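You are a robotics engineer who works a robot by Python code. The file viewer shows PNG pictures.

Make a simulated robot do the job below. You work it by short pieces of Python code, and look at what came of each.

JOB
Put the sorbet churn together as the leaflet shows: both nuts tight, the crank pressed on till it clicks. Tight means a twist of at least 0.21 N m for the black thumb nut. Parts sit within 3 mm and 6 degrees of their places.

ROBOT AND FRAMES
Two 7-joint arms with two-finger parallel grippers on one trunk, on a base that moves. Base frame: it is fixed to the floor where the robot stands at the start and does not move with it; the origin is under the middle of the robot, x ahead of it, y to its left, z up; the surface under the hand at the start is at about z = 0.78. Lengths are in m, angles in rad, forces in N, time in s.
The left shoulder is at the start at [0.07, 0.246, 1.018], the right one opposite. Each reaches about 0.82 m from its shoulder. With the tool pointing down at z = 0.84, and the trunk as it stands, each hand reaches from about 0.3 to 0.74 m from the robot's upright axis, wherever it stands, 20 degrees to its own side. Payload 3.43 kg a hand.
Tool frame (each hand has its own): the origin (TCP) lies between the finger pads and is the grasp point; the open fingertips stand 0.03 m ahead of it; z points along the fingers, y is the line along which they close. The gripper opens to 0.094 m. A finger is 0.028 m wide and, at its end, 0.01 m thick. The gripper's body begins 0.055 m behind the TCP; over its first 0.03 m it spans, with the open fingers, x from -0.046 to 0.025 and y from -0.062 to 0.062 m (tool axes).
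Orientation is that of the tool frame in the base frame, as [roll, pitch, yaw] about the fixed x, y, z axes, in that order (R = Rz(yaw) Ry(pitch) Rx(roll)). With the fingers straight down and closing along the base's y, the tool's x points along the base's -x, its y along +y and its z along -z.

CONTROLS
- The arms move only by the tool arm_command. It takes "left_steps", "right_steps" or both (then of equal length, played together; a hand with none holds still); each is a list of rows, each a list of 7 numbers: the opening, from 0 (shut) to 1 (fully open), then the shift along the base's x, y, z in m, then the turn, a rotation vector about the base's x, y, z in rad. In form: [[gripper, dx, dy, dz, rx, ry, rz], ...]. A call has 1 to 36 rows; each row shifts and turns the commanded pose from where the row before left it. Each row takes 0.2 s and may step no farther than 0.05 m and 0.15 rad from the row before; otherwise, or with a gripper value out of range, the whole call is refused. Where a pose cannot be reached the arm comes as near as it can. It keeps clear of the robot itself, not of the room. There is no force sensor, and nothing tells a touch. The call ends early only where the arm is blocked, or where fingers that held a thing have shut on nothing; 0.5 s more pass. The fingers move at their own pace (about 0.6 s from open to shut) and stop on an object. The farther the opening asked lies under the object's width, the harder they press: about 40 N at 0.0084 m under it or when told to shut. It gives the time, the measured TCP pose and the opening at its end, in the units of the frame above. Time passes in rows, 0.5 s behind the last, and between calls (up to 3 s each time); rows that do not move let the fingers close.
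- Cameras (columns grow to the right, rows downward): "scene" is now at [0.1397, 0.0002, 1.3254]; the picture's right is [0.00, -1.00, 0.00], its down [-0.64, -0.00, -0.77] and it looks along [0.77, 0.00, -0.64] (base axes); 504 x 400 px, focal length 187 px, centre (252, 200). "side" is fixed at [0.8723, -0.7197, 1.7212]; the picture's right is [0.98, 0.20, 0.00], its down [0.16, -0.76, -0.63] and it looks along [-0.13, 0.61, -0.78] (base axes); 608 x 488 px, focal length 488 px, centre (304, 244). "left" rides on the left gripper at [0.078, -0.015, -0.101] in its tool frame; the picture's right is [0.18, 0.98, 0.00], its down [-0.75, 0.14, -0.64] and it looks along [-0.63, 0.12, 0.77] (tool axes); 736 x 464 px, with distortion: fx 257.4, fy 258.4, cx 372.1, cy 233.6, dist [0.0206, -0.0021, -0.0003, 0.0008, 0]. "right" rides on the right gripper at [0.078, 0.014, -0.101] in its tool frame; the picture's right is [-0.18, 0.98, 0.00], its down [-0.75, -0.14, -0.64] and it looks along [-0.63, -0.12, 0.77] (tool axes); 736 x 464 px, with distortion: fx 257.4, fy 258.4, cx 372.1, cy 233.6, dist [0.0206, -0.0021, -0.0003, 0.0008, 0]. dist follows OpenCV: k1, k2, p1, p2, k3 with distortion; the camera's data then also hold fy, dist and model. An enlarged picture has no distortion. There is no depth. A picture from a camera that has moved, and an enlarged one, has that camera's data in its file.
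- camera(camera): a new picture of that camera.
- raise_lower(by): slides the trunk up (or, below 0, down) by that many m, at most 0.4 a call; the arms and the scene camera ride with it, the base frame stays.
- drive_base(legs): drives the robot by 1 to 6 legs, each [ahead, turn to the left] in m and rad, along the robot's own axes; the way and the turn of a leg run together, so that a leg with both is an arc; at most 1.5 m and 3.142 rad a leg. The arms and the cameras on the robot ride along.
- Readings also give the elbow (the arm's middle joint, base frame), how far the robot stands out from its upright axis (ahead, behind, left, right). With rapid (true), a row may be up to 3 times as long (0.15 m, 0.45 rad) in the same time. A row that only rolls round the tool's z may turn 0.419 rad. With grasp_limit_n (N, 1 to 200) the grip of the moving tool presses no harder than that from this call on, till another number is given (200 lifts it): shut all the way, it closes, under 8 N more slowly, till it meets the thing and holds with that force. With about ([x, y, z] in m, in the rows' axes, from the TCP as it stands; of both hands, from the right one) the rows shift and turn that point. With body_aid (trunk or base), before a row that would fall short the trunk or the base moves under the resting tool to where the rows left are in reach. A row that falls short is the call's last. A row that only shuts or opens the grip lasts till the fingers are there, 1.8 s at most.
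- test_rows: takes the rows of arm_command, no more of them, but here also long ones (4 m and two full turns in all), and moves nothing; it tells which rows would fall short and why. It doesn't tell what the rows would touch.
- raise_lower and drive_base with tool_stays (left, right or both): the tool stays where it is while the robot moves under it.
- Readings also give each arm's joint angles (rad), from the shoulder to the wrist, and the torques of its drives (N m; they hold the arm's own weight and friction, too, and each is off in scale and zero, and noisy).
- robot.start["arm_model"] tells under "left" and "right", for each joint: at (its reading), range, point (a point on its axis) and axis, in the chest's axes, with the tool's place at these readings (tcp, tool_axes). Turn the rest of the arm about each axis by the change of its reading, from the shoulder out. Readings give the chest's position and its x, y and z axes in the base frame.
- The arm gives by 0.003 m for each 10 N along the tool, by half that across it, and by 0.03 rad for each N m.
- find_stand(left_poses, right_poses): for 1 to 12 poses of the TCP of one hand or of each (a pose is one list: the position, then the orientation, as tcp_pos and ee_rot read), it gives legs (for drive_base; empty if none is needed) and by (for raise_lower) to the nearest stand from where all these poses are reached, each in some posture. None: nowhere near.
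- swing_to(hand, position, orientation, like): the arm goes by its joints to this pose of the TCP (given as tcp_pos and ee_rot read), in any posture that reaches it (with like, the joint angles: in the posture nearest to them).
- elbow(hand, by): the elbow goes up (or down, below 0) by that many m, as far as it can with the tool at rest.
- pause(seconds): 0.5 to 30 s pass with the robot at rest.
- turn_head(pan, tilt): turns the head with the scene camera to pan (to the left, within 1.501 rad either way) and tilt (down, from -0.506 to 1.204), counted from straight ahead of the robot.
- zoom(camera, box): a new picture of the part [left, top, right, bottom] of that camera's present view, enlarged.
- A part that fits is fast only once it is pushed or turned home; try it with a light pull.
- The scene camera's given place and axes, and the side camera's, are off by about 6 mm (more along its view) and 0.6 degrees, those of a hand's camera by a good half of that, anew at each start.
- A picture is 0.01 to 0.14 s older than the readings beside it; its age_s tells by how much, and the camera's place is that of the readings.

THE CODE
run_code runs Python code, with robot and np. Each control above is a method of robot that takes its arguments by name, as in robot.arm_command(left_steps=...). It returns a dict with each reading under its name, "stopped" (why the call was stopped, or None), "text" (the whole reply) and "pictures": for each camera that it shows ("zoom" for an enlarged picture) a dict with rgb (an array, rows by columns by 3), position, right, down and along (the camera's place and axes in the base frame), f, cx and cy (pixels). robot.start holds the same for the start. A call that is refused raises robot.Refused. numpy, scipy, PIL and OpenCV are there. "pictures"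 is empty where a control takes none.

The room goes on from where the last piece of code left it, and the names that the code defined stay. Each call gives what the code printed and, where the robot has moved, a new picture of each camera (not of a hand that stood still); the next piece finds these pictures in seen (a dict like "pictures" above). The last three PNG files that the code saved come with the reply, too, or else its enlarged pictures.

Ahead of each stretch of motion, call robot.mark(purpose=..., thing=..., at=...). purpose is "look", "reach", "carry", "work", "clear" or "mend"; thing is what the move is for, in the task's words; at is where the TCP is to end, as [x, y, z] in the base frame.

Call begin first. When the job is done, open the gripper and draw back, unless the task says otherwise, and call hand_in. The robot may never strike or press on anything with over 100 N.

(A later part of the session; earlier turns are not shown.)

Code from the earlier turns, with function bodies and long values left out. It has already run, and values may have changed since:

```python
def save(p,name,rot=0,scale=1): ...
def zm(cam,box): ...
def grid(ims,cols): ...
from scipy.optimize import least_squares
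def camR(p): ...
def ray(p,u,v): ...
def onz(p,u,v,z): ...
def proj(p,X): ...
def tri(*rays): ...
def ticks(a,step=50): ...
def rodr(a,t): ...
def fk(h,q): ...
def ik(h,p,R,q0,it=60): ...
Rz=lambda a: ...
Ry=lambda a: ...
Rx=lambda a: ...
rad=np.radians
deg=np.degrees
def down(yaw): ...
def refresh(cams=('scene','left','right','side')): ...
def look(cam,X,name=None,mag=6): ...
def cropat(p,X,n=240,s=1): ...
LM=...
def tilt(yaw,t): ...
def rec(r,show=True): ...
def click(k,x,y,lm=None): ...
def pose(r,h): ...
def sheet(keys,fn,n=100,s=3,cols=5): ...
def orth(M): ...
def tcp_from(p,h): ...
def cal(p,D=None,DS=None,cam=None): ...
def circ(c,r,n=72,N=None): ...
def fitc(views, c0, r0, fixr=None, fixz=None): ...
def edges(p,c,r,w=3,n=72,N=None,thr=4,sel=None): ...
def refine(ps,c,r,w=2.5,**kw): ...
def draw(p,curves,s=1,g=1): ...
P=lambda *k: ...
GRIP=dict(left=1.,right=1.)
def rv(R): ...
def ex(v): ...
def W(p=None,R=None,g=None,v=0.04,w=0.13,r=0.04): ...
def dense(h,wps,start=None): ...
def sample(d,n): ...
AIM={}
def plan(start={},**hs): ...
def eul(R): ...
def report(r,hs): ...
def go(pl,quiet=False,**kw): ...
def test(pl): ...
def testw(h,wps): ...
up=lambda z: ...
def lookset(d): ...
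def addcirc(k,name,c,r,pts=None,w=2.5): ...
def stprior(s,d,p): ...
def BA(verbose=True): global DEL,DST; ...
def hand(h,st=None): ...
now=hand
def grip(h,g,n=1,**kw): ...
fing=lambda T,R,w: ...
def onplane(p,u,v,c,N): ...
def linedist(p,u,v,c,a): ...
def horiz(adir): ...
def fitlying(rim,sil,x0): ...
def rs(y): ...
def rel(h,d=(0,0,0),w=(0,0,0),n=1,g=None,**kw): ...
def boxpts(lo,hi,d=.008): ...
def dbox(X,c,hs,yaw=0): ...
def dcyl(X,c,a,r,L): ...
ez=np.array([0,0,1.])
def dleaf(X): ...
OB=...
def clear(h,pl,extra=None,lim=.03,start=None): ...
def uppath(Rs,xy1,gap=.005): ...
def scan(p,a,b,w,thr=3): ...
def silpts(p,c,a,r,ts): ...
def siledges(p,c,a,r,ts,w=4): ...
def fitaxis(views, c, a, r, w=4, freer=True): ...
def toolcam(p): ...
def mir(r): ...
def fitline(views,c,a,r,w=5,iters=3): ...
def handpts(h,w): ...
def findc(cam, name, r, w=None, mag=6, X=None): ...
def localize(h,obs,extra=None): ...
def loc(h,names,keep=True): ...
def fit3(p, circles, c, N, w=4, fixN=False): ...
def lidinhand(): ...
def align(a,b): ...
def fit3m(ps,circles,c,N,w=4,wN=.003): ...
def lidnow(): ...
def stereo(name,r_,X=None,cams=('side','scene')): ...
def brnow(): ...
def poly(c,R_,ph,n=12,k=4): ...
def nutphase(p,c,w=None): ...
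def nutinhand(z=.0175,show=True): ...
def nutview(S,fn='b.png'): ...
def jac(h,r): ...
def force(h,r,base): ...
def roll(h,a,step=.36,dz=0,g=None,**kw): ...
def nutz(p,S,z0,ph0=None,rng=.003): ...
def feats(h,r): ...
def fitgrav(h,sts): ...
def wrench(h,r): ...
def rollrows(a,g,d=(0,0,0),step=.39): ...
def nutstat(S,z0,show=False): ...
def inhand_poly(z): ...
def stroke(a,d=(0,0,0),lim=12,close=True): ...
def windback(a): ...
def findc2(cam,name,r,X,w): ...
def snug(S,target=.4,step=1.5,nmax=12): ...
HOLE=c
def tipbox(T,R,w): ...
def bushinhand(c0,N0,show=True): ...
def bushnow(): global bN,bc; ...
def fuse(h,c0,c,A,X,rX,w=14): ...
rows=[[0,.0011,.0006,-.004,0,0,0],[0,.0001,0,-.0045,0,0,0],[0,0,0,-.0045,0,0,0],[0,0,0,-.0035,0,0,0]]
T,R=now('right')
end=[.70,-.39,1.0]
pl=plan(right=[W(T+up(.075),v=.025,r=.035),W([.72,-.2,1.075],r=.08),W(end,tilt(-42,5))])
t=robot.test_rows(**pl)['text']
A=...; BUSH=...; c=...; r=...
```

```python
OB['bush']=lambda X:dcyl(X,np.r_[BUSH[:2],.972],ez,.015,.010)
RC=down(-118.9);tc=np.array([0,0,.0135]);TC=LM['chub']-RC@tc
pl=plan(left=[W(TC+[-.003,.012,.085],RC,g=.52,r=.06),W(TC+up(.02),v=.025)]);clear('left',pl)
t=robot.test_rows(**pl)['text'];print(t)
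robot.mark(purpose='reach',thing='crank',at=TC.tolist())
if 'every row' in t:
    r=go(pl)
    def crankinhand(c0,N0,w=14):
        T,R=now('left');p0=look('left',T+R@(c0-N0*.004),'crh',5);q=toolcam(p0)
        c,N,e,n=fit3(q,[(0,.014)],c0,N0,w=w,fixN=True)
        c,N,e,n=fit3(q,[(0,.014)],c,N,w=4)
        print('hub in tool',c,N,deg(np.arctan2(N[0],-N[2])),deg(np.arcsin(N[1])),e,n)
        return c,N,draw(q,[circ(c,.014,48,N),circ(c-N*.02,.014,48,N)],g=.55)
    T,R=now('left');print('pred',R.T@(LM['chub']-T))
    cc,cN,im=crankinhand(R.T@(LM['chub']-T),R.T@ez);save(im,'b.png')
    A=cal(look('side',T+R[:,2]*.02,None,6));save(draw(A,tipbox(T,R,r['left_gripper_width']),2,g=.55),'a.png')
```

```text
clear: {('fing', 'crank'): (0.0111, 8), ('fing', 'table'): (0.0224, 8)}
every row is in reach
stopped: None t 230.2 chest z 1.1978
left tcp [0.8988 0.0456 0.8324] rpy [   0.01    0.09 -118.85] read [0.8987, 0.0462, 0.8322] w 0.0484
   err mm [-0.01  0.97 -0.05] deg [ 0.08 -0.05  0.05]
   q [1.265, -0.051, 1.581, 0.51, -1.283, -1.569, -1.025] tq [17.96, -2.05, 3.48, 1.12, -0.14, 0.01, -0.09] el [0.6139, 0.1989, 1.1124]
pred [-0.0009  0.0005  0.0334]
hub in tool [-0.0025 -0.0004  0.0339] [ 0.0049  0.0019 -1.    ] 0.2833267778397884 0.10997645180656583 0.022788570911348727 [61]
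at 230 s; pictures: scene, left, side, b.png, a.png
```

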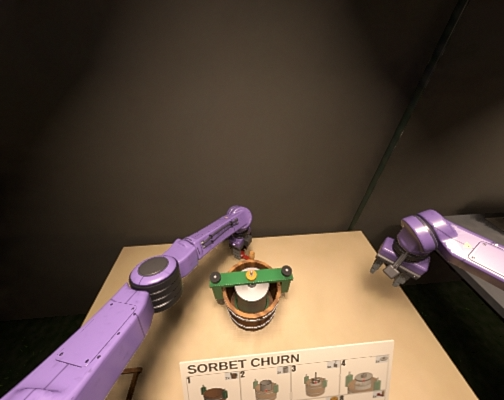

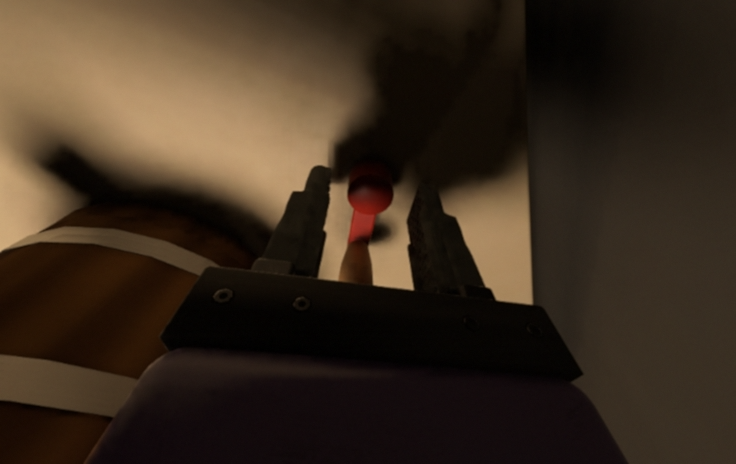

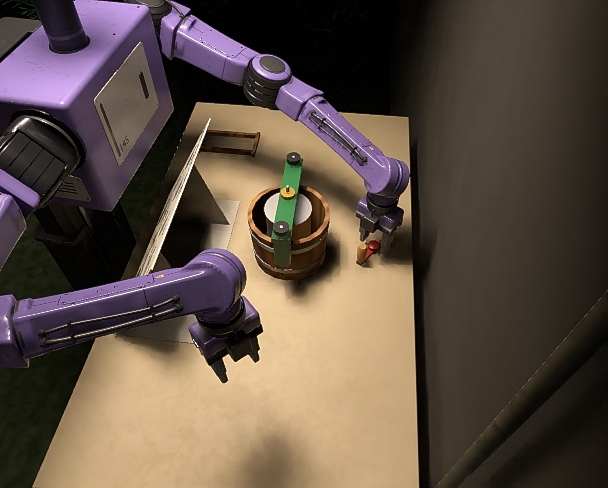

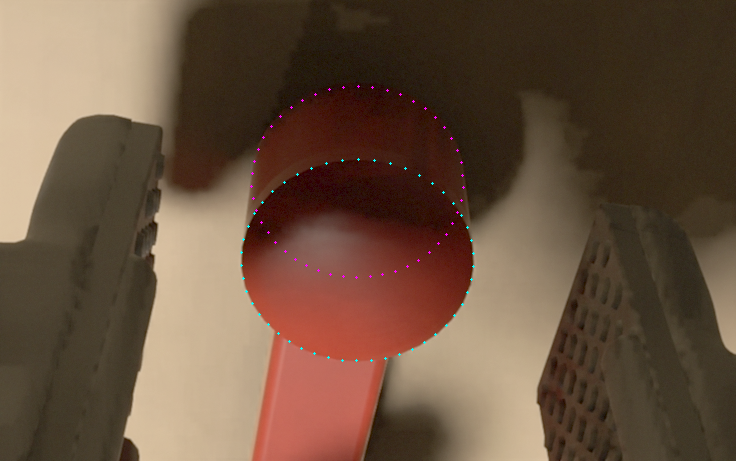

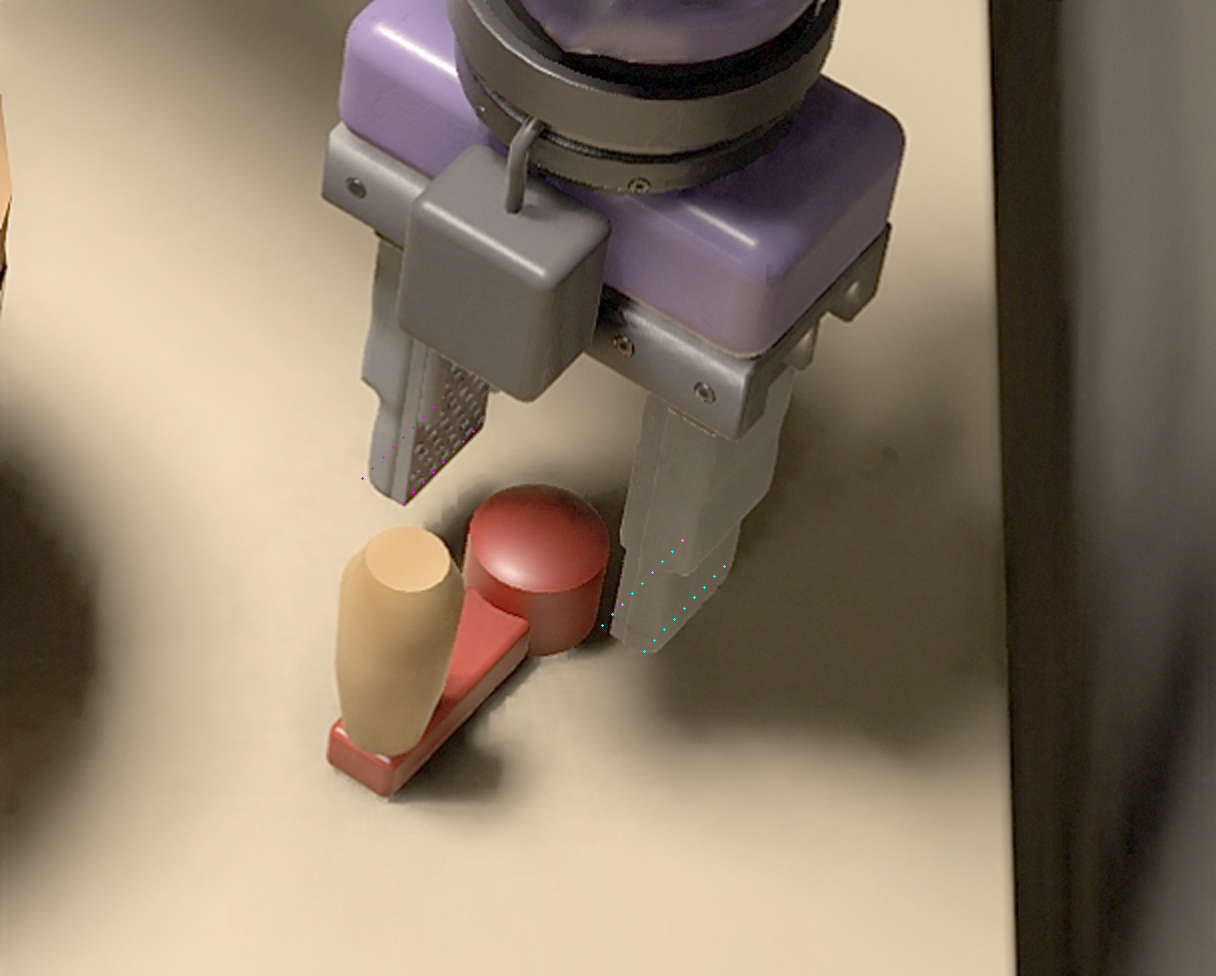

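```python
d=R@(cc-tc);d[:2]*=.75;print(d)
rows=[[.48]+list(map(float,d*f_))+[0,0,0] for f_ in(.6,.4)]
AIM['left']=(T+d,RC);r=go({'left_steps':rows});print(wrench('left',r))
cc,cN,im=crankinhand(tc,R.T@ez)
if np.abs(cc-tc).max()<.003:
    r=grip('left',0,grasp_limit_n=40);print(wrench('left',r))
    cc,cN,im=crankinhand(cc,R.T@ez)
save(im,'a.png')
```

```text
[-0.0011 -0.0015 -0.0204]
stopped: None t 231.2 chest z 1.1978
left tcp [0.8976 0.0425 0.8127] rpy [  -0.01    0.09 -118.79] read [0.8975, 0.0432, 0.8125] w 0.0453
   err mm [-0.05 -1.67  0.66] deg [ 0.08 -0.04  0.11]
   q [1.236, -0.138, 1.567, 0.353, -1.288, -1.515, -1.114] tq [17.72, -2.4, 2.85, 0.82, -0.06, 0.0, -0.11] el [0.6042, 0.1761, 1.1046]
[-1.01  0.88  1.03 -0.04 -0.12  0.05]
hub in tool [ 0.0006 -0.0008  0.0141] [ 0.0058 -0.0014 -1.    ] 0.3309433713618272 -0.07796180433030217 0.021225294380139773 [51]
stopped: None t 231.7 chest z 1.1978
left tcp [0.8978 0.0423 0.8125] rpy [  -0.02    0.09 -118.79] read [0.8977, 0.043, 0.8123] w 0.0271
   err mm [ 0.13 -1.87  0.51] deg [ 0.09 -0.02  0.11]
   q [1.236, -0.145, 1.569, 0.339, -1.288, -1.515, -1.121] tq [18.1, -2.55, 2.68, 0.9, -0.02, -0.05, -0.1] el [0.6089, 0.1763, 1.1034]
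[-0.47  0.88  0.21 -0.06 -0.11  0.04]
hub in tool [0.0006 0.0002 0.0131] [-0.0042  0.0092 -0.9999] -0.24225330019869196 0.5290773997450449 0.01906971206531126 [31]
at 232 s; pictures: scene, left, side, a.png
```

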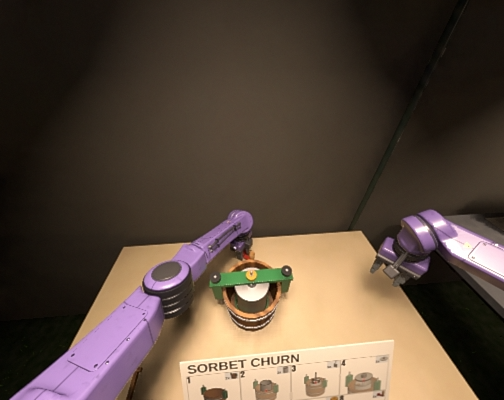

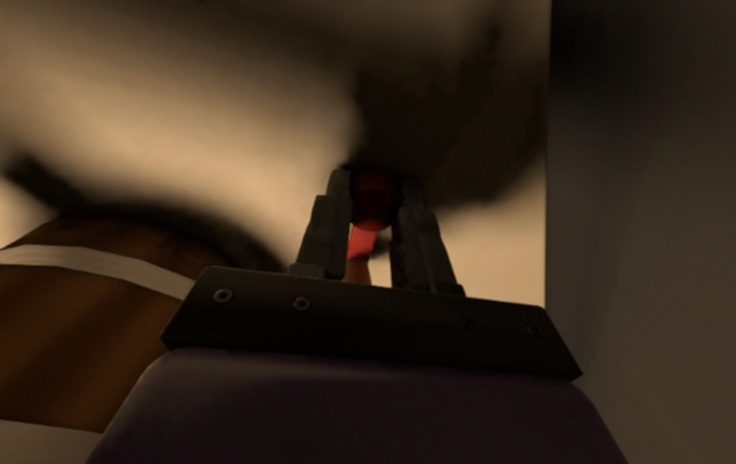

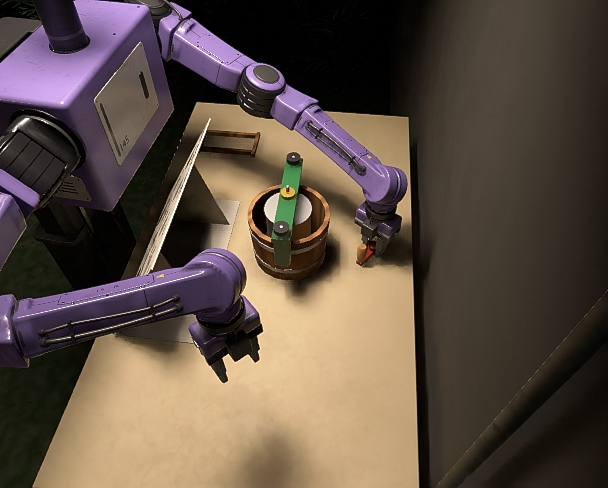

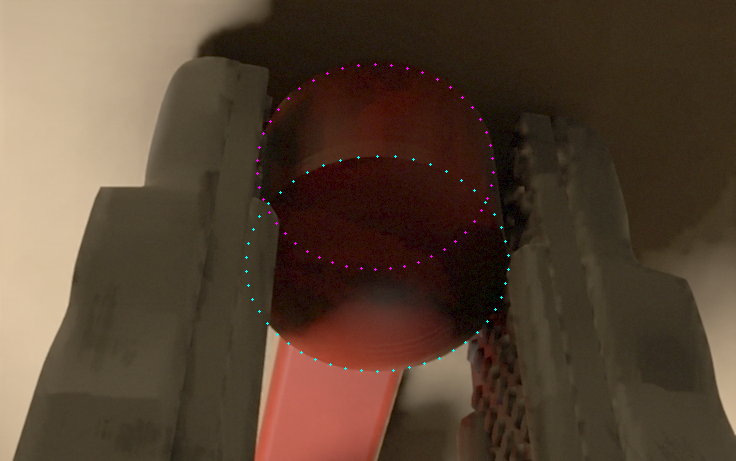

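```python
T,R=now('left');cN=np.array([0,0,-1.]);cc=np.array([.0004,.0001,.0135])
p0,uv,ch,r2,e=findc('side','chd',.008,w=4);hd=R.T@(ch-T);print('handle in tool',hd,r2,e)
BY=deg(np.arctan2(*(LM['studR']-LM['studL'])[1::-1]));RP=down(BY)
TP=LM['dtop']+up(.02+.006)-RP@cc;print(TP)
OBc=OB.pop('crank')
held=np.r_[circ(cc+[0,0,.02],.014,12),[[-.06,.008,.0335],[-.06,-.008,.0335],[-.03,0,.0335]],circ([-.052,0,-.01],.012,8)]
pl=plan(left=[W(T+up(.05),v=.025,r=.025),W([.865,.035,1.085],down(-105),r=.1),W(TP+up(.035),RP,r=.03),W(TP,v=.02)]);clear('left',pl,held)
t=robot.test_rows(**pl)['text'];print(t)
robot.mark(purpose='carry',thing='crank',at=TP.tolist())
if 'every row' in t:
    r=go(pl);print(wrench('left',r))
    cc,cN,im=crankinhand(cc,cN,w=8);save(im,'a.png')
    T,R=now('left');c0=T+R@cc
    A=cal(look('side',c0+[0,-.02,0],'crs',6));B=cal(look('scene',c0+[0,-.02,0],'crs',6))
    cur=[circ(c0,.014,24),circ(c0+up(-.02),.014,24),circ(T+R@hd,.008,16),circ(LM['dtop'],.0026,8)]
    save(draw(A,cur,2,g=.6),'b.png');save(draw(B,cur,2,g=.6),'c.png')
```

```text
handle in tool [-0.0501 -0.0002 -0.0297] 0.00801471534080933 0.023924888236014942
[0.7007 0.0001 1.0396]
clear: {('fing', 'table'): (0.0066, 0), ('held', 'table'): (0.003, 0), ('held', 'shaft'): (0.0098, 14), ('fing', 'shaft'): (0.0096, 14), ('held', 'bush'): (0.0241, 14), ('fing', 'bush'): (0.0276, 14)}
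every row is in reach
stopped: None t 235.1 chest z 1.1983
left tcp [0.7013 0.0013 1.0382] rpy [ -0.06  -0.12 -84.81] read [0.7012, 0.0014, 1.0377] w 0.0271
   err mm [ 0.62  1.18 -1.36] deg [-0.13  0.05 -0.14]
   q [1.712, 0.391, 1.511, 1.794, -0.853, -1.861, 0.513] tq [14.03, -0.7, 6.9, -1.17, 0.01, -0.12, -0.09] el [0.6152, 0.3288, 1.2365]
[-0.75  1.22  0.23 -0.3  -0.16  0.04]
hub in tool [0.0005 0.0001 0.013 ] [-0.0135 -0.0016 -0.9999] -0.7714272570679832 -0.09019897921965006 0.023155890554979117 [45]
at 235 s; pictures: scene, left, side, a.png, b.png, c.png
```

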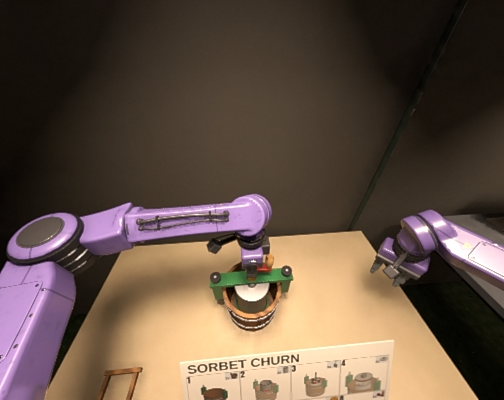

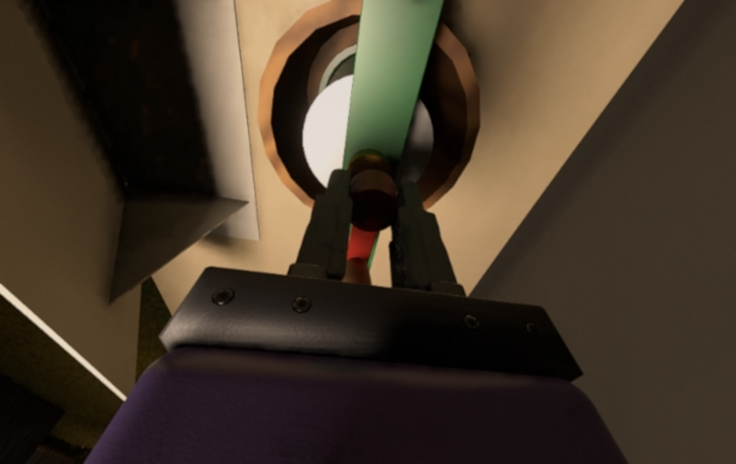

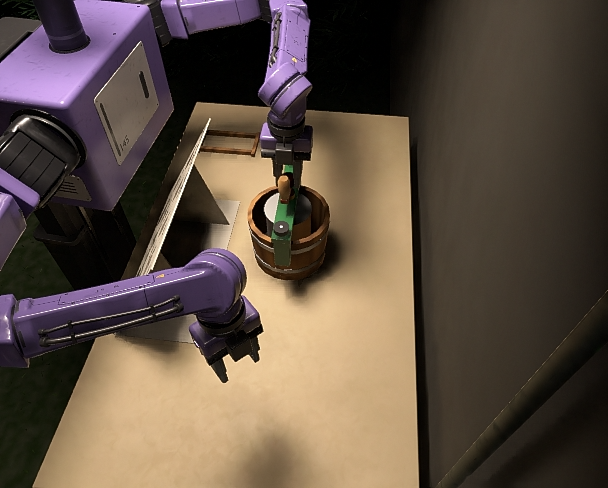

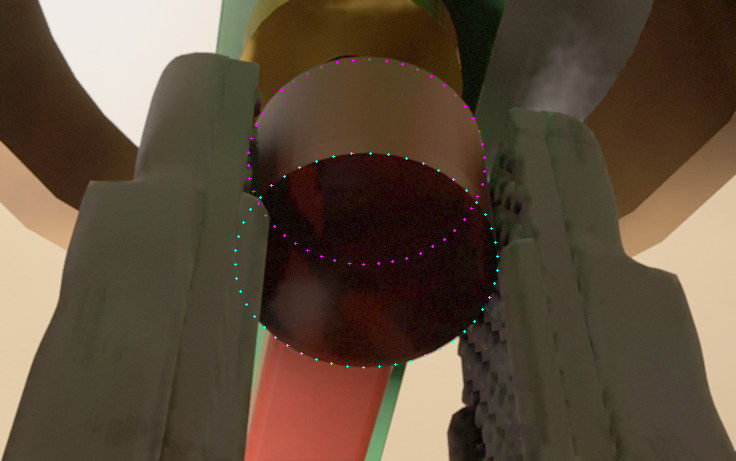

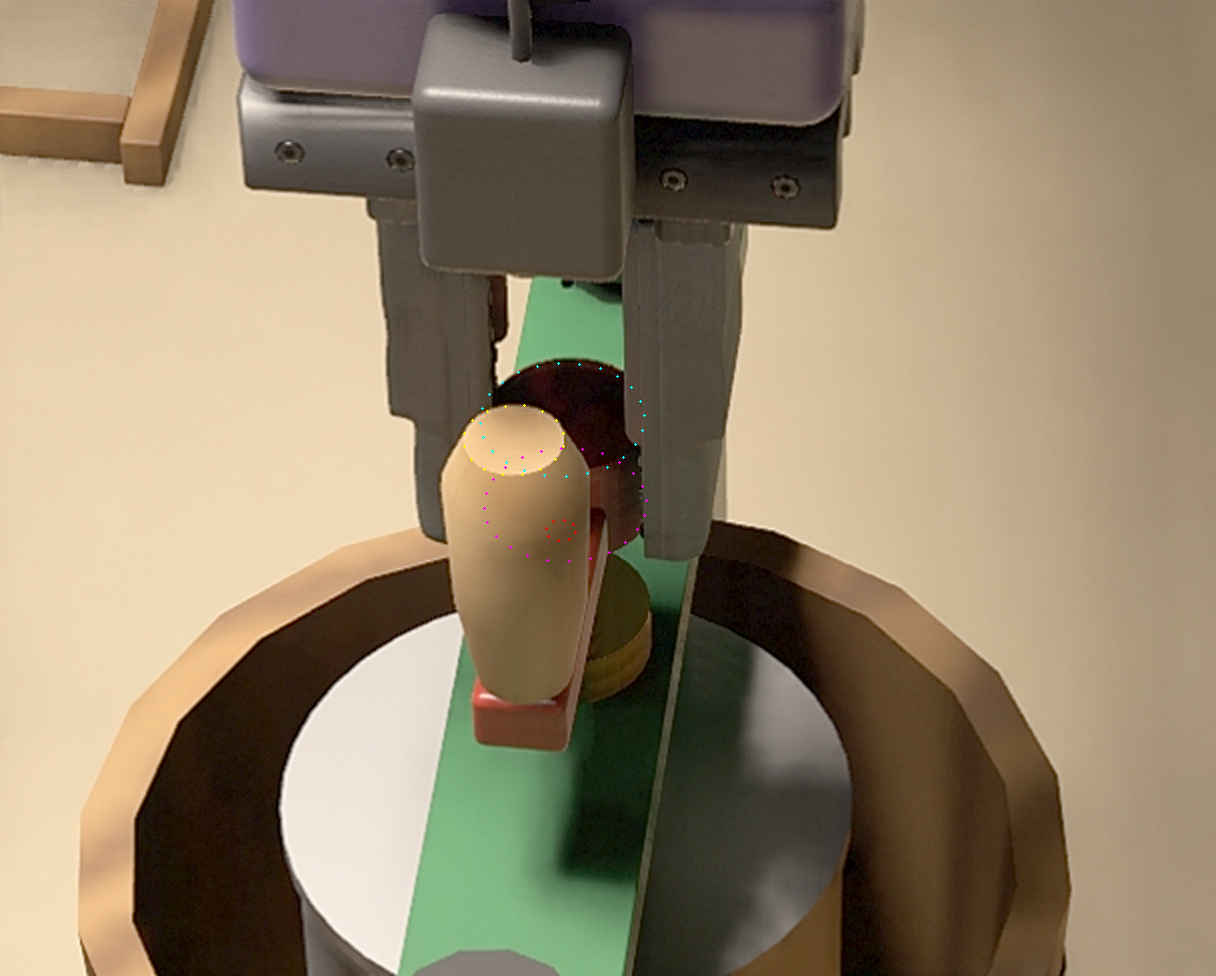

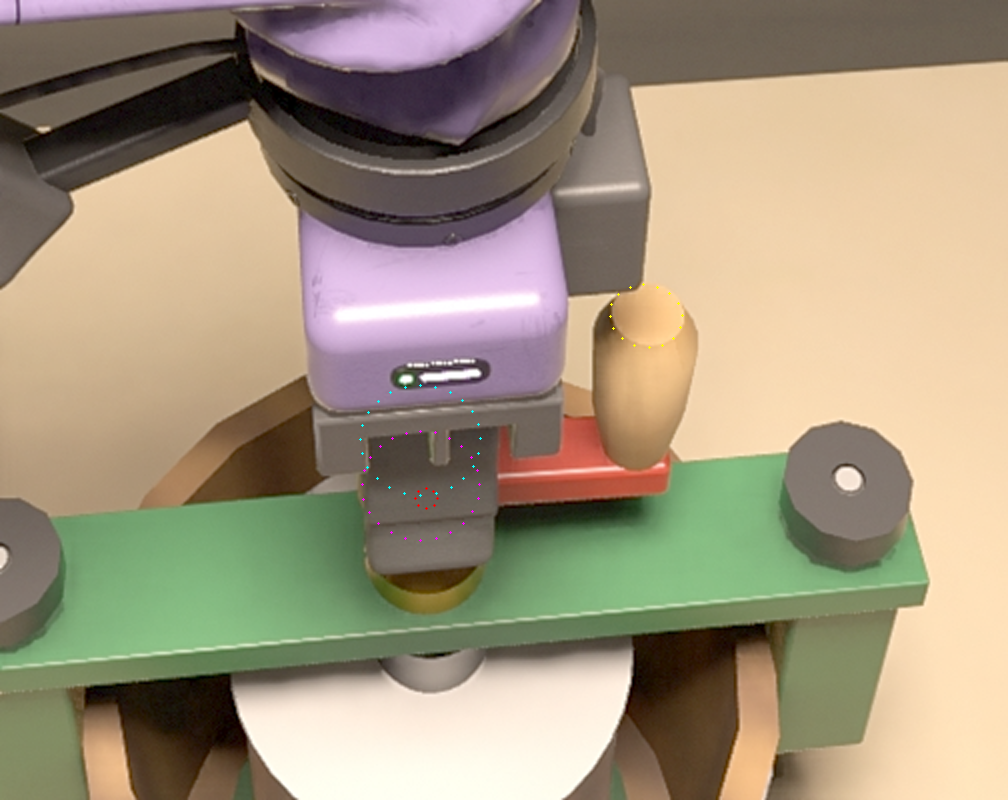

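```python
def cranknow(show=True):
    global cc,cN
    cc,cN,im=crankinhand(cc,np.array([0,0,-1.]),w=8)
    T,R=now('left');c0=T+R@cc
    A=cal(look('side',c0+[0,-.02,0],'crs',6));B=cal(look('scene',c0+[0,-.02,0],'crs',6))
    ch,r2,e=refine([A,B],T+R@hd,.008,w=3);ch,r2,e=refine([A,B],ch,.008,w=2);print('handle top',ch,r2,e)
    cs,r3,e=refine([A],c0,.014,w=5,fixz=c0[2],fixr=.01395);cs,r3,e=refine([A],cs,.014,w=2,fixz=c0[2],fixr=.01395);print('hub: hand',c0,'side',cs,e)
    print('hub from handle',ch-R@[-.0521,0,-.0433])
    if show:
        cur=[circ(cs,.014,24),circ(cs+up(-.02),.014,24),circ(ch,.008,16),circ(BUSH,.015,24)]
        save(im,'a.png');save(np.hstack([cropat(dict(q,rgb=draw(q,cur,g=.6)),c0+[0,-.025,0],260,3)[0] for q in(A,B)]),'b.png')
    return c0,cs,ch,A,B
c0,cs,ch,A,B=cranknow()
cb=fuse('left',c0,cs,A,BUSH,.01495,w=12);print('to shaft',LM['dtop']-cb)
H=cal(look('left',BUSH,'hole',6));cx,_,e=refine([H],BUSH,.01495,w=12,fixz=BUSH[2],fixr=.01495);cx,_,e=refine([H],cx,.01495,w=3,fixz=BUSH[2],fixr=.01495);print(cx-BUSH,e)
u1=cs-A['position'];u1/=np.linalg.norm(u1);u2=cx-H['position'];u2/=np.linalg.norm(u2)
s=least_squares(lambda d:np.r_[np.cross(u1,c0+d-cs),np.cross(u2,BUSH-d-cx)]*1e3,np.zeros(3),x_scale=1e-3);print(c0+s.x,s.fun.round(2),LM['dtop'])
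```

```text
hub in tool [0.0003 0.0001 0.0132] [-0.0082 -0.0023 -1.    ] -0.46953944357125643 -0.13115594548123904 0.023387726065330836 [41]
handle top [ 0.7058 -0.049   1.0685] 0.007997602484917595 0.018671079120622866
hub: hand [0.7014 0.0016 1.025 ] side [0.7022 0.0036 1.025 ] 0.08475423398543978
hub from handle [0.701  0.0028 1.0251]
seen [-0.0011 -0.0014  0.    ] 0.015098440640416821 0.034553638525555014
shift [0.001  0.0016 0.0004] res [ 0.01 -0.04 -0.05  0.01 -0.05  0.03] part at [0.7024 0.0032 1.0254]
to shaft [-0.0016 -0.0026 -0.0253]
[-0.0011 -0.0012  0.    ] 0.0360435933541188
[0.7024 0.0031 1.0255] [ 0.01 -0.04 -0.04  0.01 -0.05  0.03] [0.7008 0.0005 1.0001]
at 235 s; pictures: a.png, b.png, c.png
```

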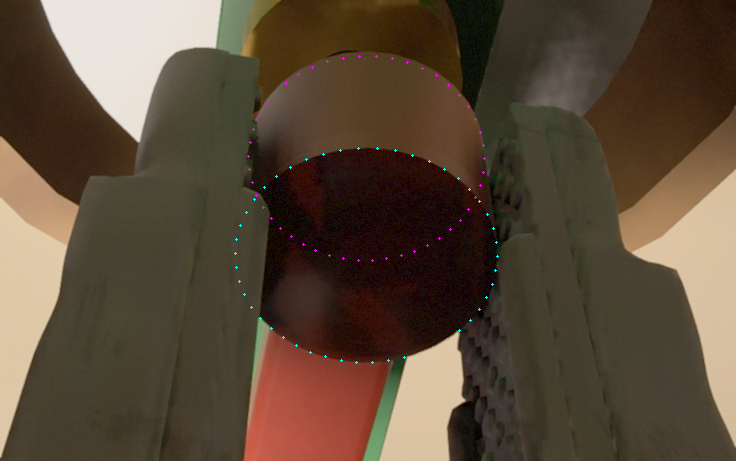

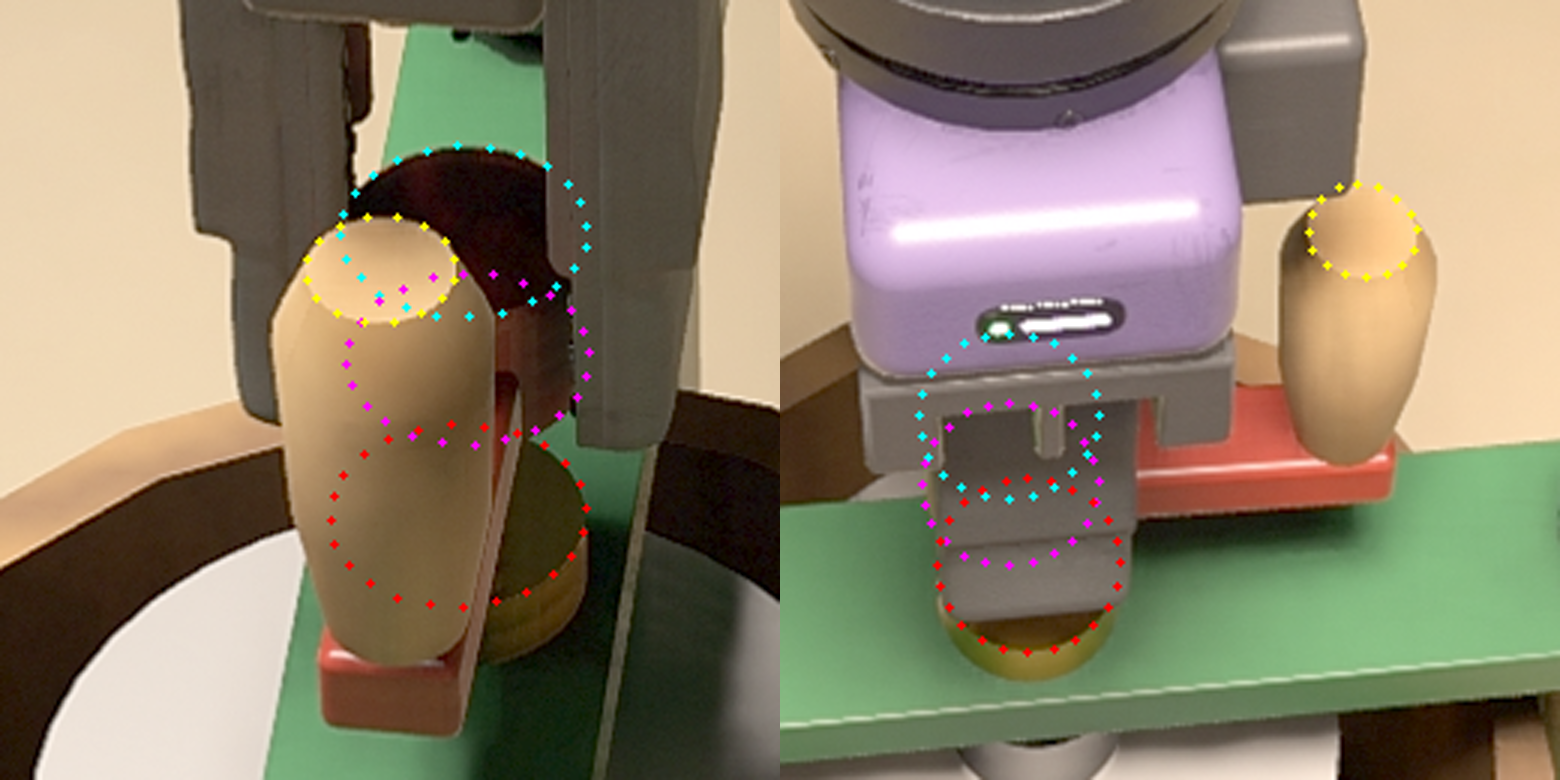

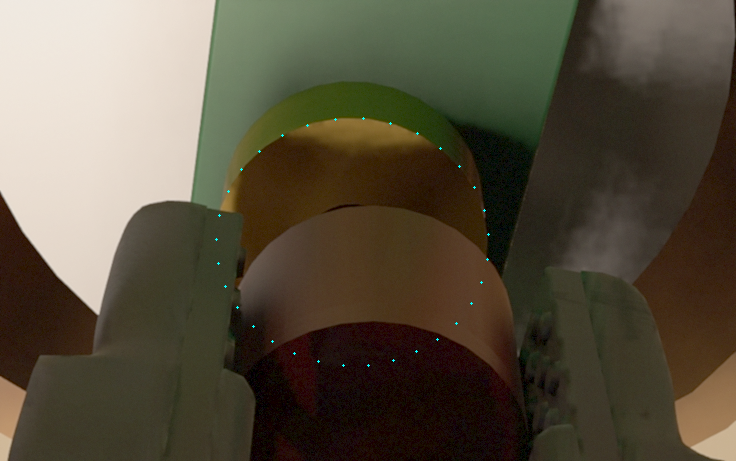

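```python
r=rel('left',(-.0012,-.002,-.003),(0,0,rad(1.3)),n=2);print(wrench('left',r))
def crk(w=8):
    c0,cs,ch,A,B=cranknow()
    H=cal(look('left',BUSH,'hole',6));cx,_,e=refine([H],BUSH,.01495,w=12,fixz=BUSH[2],fixr=.01495);cx,_,e=refine([H],cx,.01495,w=3,fixz=BUSH[2],fixr=.01495)
    u1=cs-A['position'];u1/=np.linalg.norm(u1);u2=cx-H['position'];u2/=np.linalg.norm(u2)
    s=least_squares(lambda d:np.r_[np.cross(u1,c0+d-cs),np.cross(u2,BUSH-d-cx)]*1e3,np.zeros(3),x_scale=1e-3);cb=c0+s.x
    save(draw(H,[circ(cx,.01495,32)],g=.55),'c.png')
    print('HUB',cb,s.fun.round(2),'to shaft',LM['dtop']-cb,'heading',deg(np.arctan2(*(ch-cb)[1::-1])),'dz',ch[2]-cb[2]);return cb,ch
hd=np.array([-.0505,0,-.030])
cb,ch=crk()
```

```text
stopped: None t 235.8 chest z 1.1983
left tcp [ 0.7002 -0.0001  1.037 ] rpy [  0.04   0.   -83.72] read [0.6995, 0.0005, 1.0368] w 0.0271
   err mm [0.05 0.58 1.73] deg [ 0.14 -0.09 -0.21]
   q [1.716, 0.384, 1.503, 1.796, -0.855, -1.852, 0.534] tq [14.83, -0.66, 7.0, -0.74, -0.12, 0.03, -0.01] el [0.6186, 0.3273, 1.2398]
[ 0.47  1.06  0.04 -0.11  0.22 -0.05]
hub in tool [0.0002 0.0002 0.0134] [-0.0059 -0.0016 -1.    ] -0.33863683194272043 -0.09123290627727264 0.012291749805207718 [42]
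handle top [ 0.7052 -0.0514  1.0665] 0.008021625536175069 0.008157832974935511
hub: hand [0.7003 0.0001 1.0235] side [0.7009 0.0009 1.0235] 0.08780941284497294
hub from handle [0.6995 0.0004 1.0232]
HUB [0.7008 0.0006 1.0238] [-0.03  0.1   0.11 -0.03  0.13 -0.07] to shaft [-0.     -0.     -0.0237] heading -85.14413577514783 dz 0.042679275414887696
at 236 s; pictures: scene, side, a.png, b.png, c.png
```

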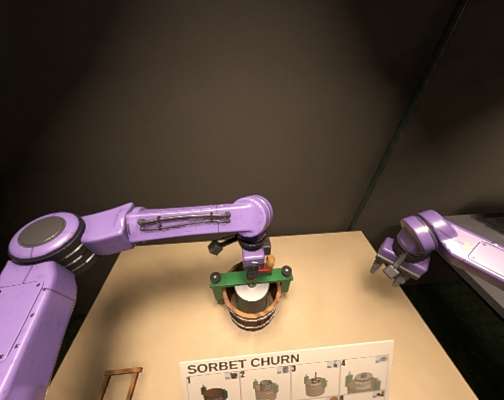

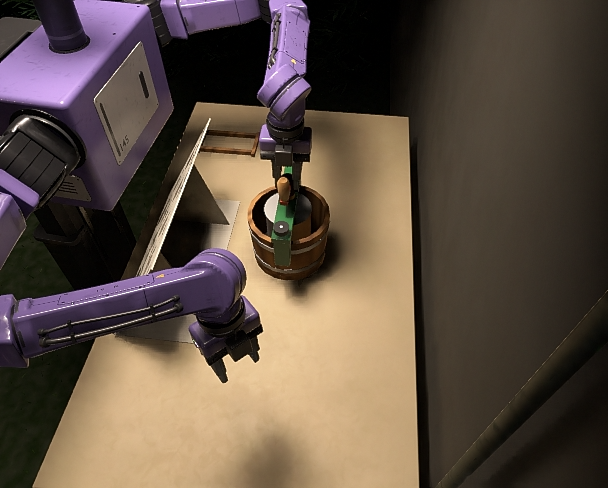

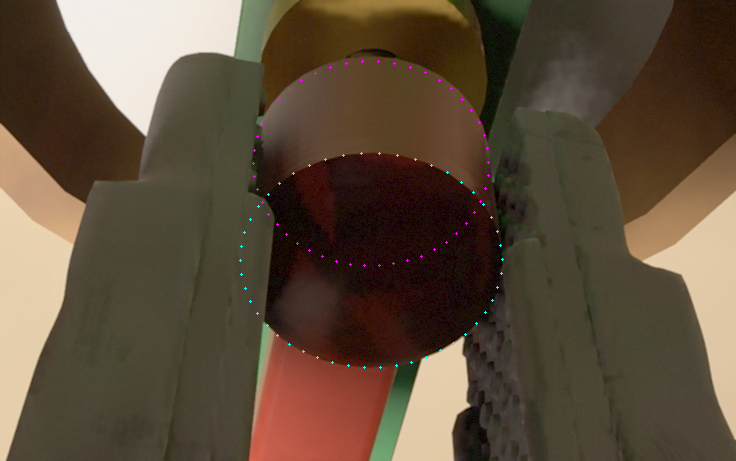

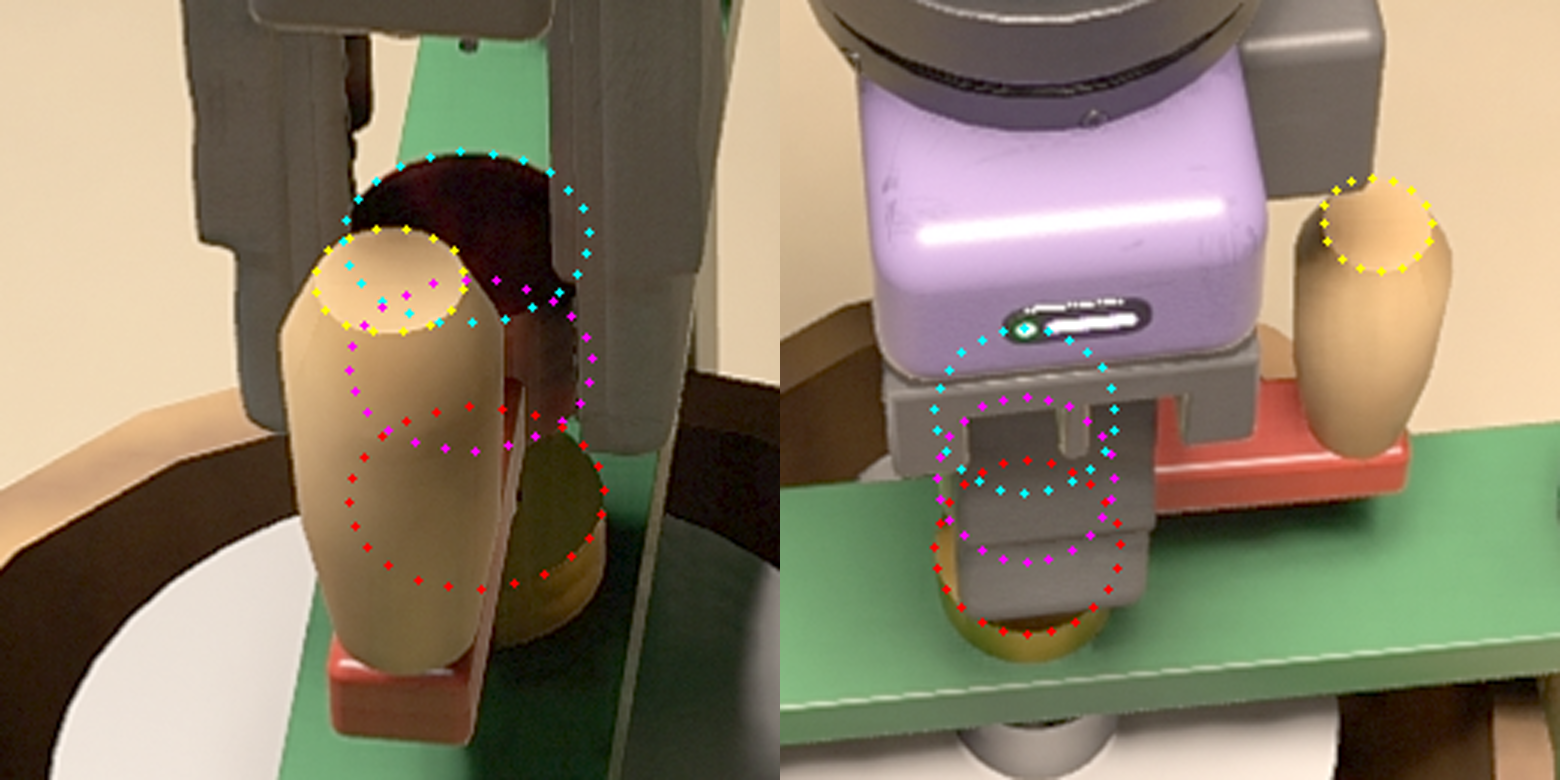

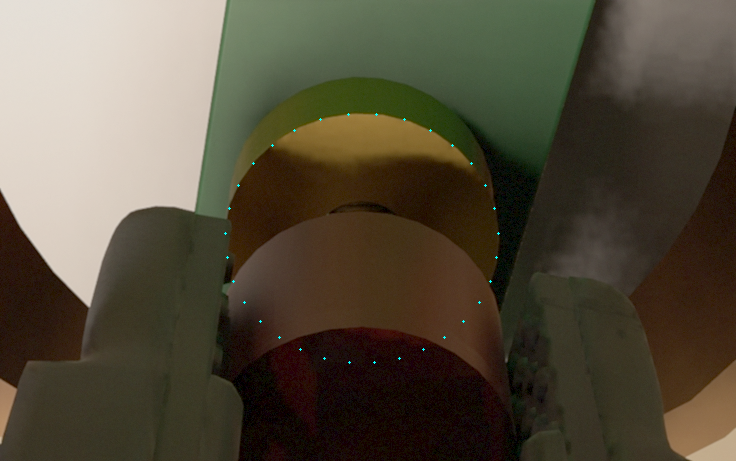

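```python
T,R=now('left');robot.mark(purpose='work',thing='crank',at=(T+up(-.019)).tolist())
r=rel('left',(0,0,-.010),n=3);print(wrench('left',r));cb,ch=crk()
```

```text
stopped: None t 236.7 chest z 1.1983
left tcp [ 0.7    -0.0013  1.0272] rpy [  0.01  -0.02 -83.77] read [0.699, -0.0011, 1.0269] w 0.0271
   err mm [-0.16 -1.23  0.26] deg [-0.02  0.03 -0.05]
   q [1.7, 0.382, 1.491, 1.798, -0.883, -1.831, 0.527] tq [13.96, -0.4, 6.99, -0.6, -0.11, 0.03, -0.08] el [0.6203, 0.3255, 1.2342]
[0.3  0.37 0.78 0.08 0.18 0.02]
hub in tool [0.0002 0.0002 0.0134] [-0.0051 -0.0003 -1.    ] -0.2935034946050528 -0.019985454940050395 0.01654269184115341 [41]
handle top [ 0.7047 -0.0517  1.0567] 0.008023903095622667 0.010755491846114497
hub: hand [ 0.7001 -0.0011  1.0138] side [0.7003 0.0004 1.0138] 0.09839458933127207
hub from handle [0.699  0.0001 1.0134]
HUB [0.7004 0.0004 1.0138] [ 0.02 -0.06 -0.06  0.02 -0.07  0.04] to shaft [ 0.0004  0.0001 -0.0137] heading -85.26052394783818 dz 0.04286289579814184
at 237 s; pictures: scene, left, side, a.png, b.png, c.png
```

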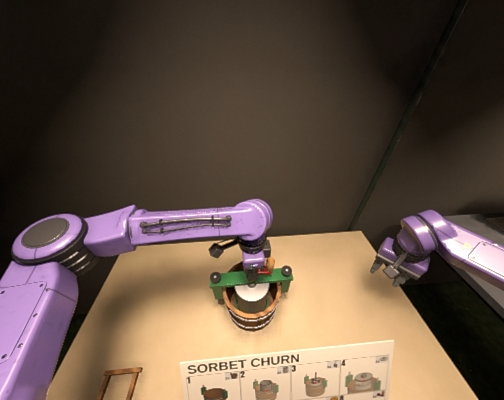

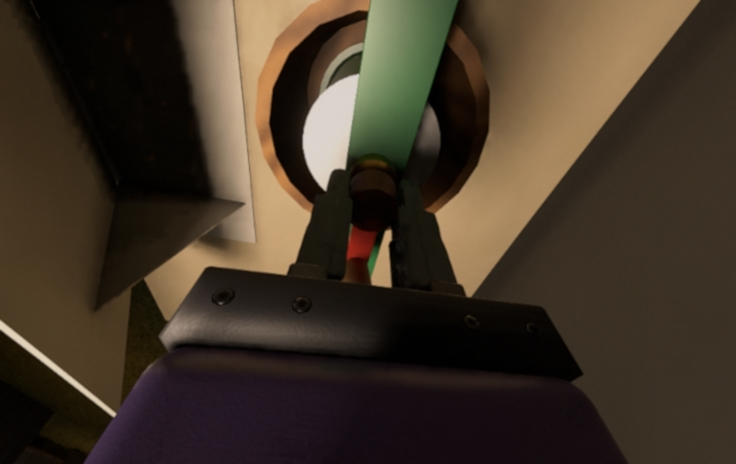

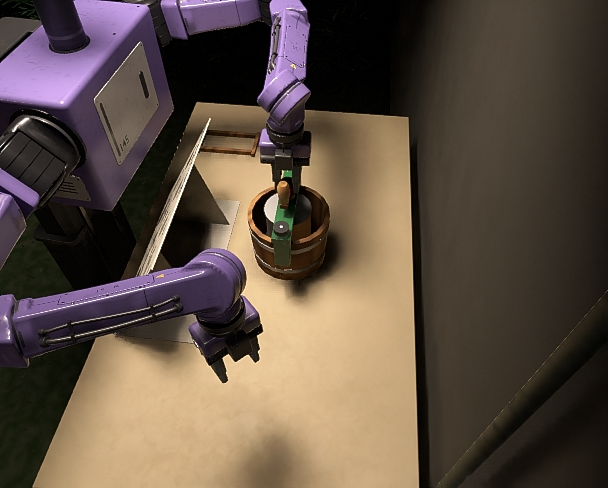

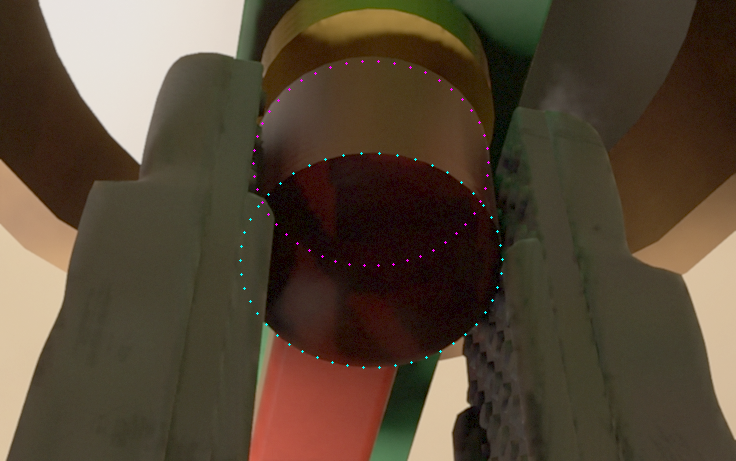

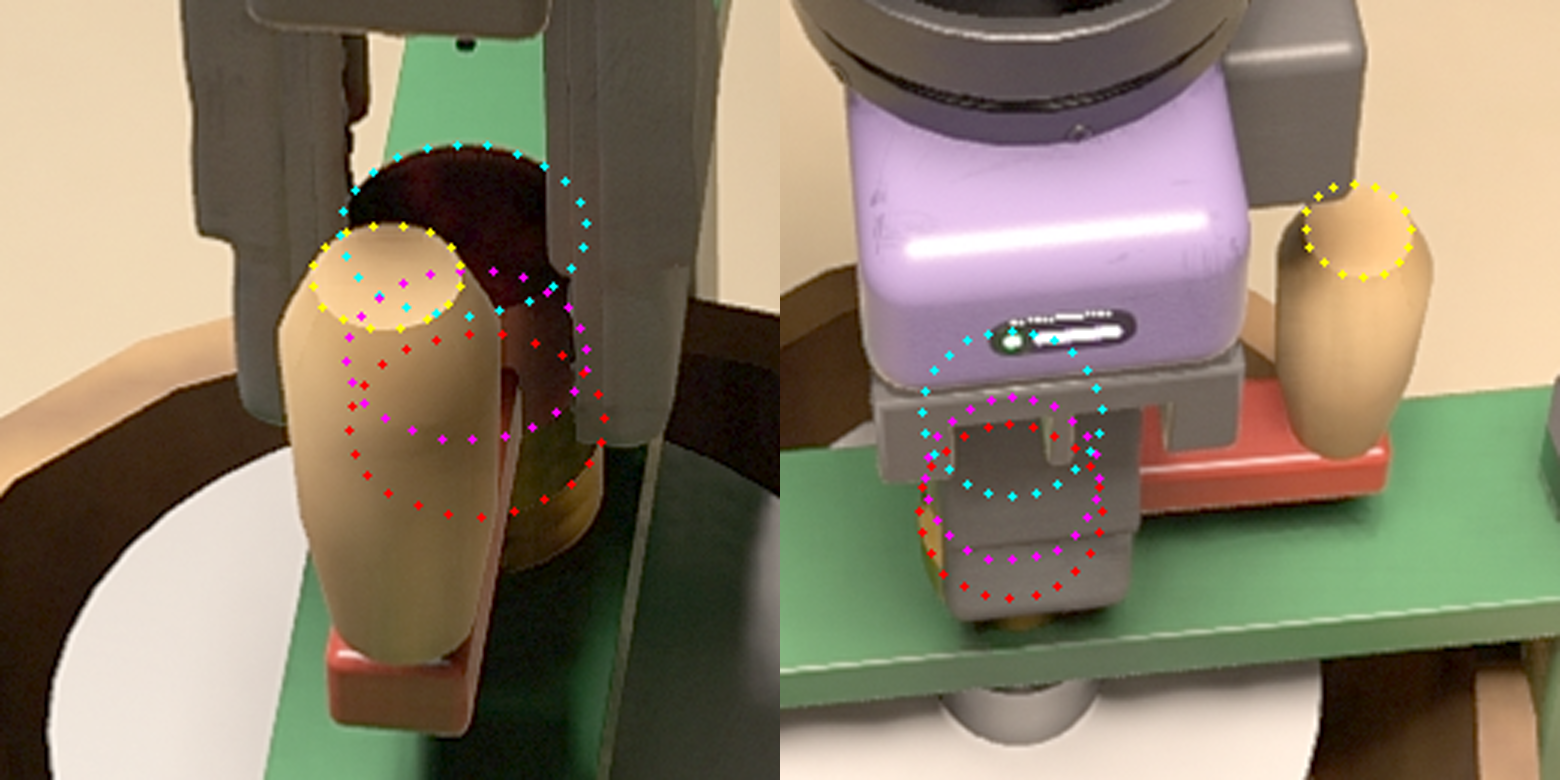

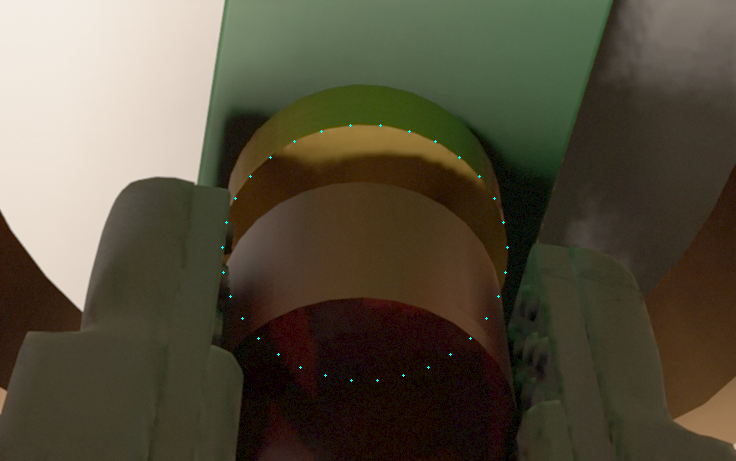

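```python
def hz():
    global ch
    T,R=now('left');X=T+R@np.array([-.0506,-.0008,-.0296])
    A=cal(look('side',X,None,6));B=cal(look('scene',X,None,6))
    c,r2,e=refine([A,B],X,.008,w=4);ch,r2,e=refine([A,B],c,.008,w=2);return ch,round(r2,4),round(e,3)
tot=0
for dz,n,dx in [(.012,4,.0004),(.004,2,0)]:
    r=rel('left',(dx,0,-dz),n=n,quiet=True);tot+=dz;F=wrench('left',r);print(round(tot,4),r['stopped'],r['left_tcp_pos'],r['left_gripper_width'],F,hz())
    if F[2]>25 or r['stopped']:break
cb,ch=crk()
```

```text
0.012 None [0.7012, -0.0016, 1.0177] 0.0271 [-1.26  0.71  5.72 -0.42 -0.06 -0.01] (array([ 0.7056, -0.0516,  1.0484]), np.float64(0.008), 0.112)
0.016 None [0.6988, -0.0013, 1.0174] 0.0271 [ 0.41  0.67 15.24 -0.1   0.27 -0.04] (array([ 0.7045, -0.0517,  1.0484]), np.float64(0.008), 0.106)
hub in tool [0.0002 0.0002 0.0135] [-0.0023 -0.0022 -1.    ] -0.13158976646834636 -0.12735831891533567 0.017485723216857305 [41]
handle top [ 0.7045 -0.0517  1.0484] 0.007981251406957053 0.10620909505559828
hub: hand [ 0.6998 -0.0019  1.0045] side [0.7002 0.0005 1.0045] 0.12661089106124832
hub from handle [ 0.6991 -0.0002  1.0047]
HUB [ 0.6999 -0.0001  1.0051] [-0.08  0.26  0.28 -0.08  0.32 -0.2 ] to shaft [ 0.0008  0.0007 -0.005 ] heading -84.95788296041185 dz 0.04329585899186705
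at 239 s; pictures: scene, left, side, a.png, b.png, c.png
```

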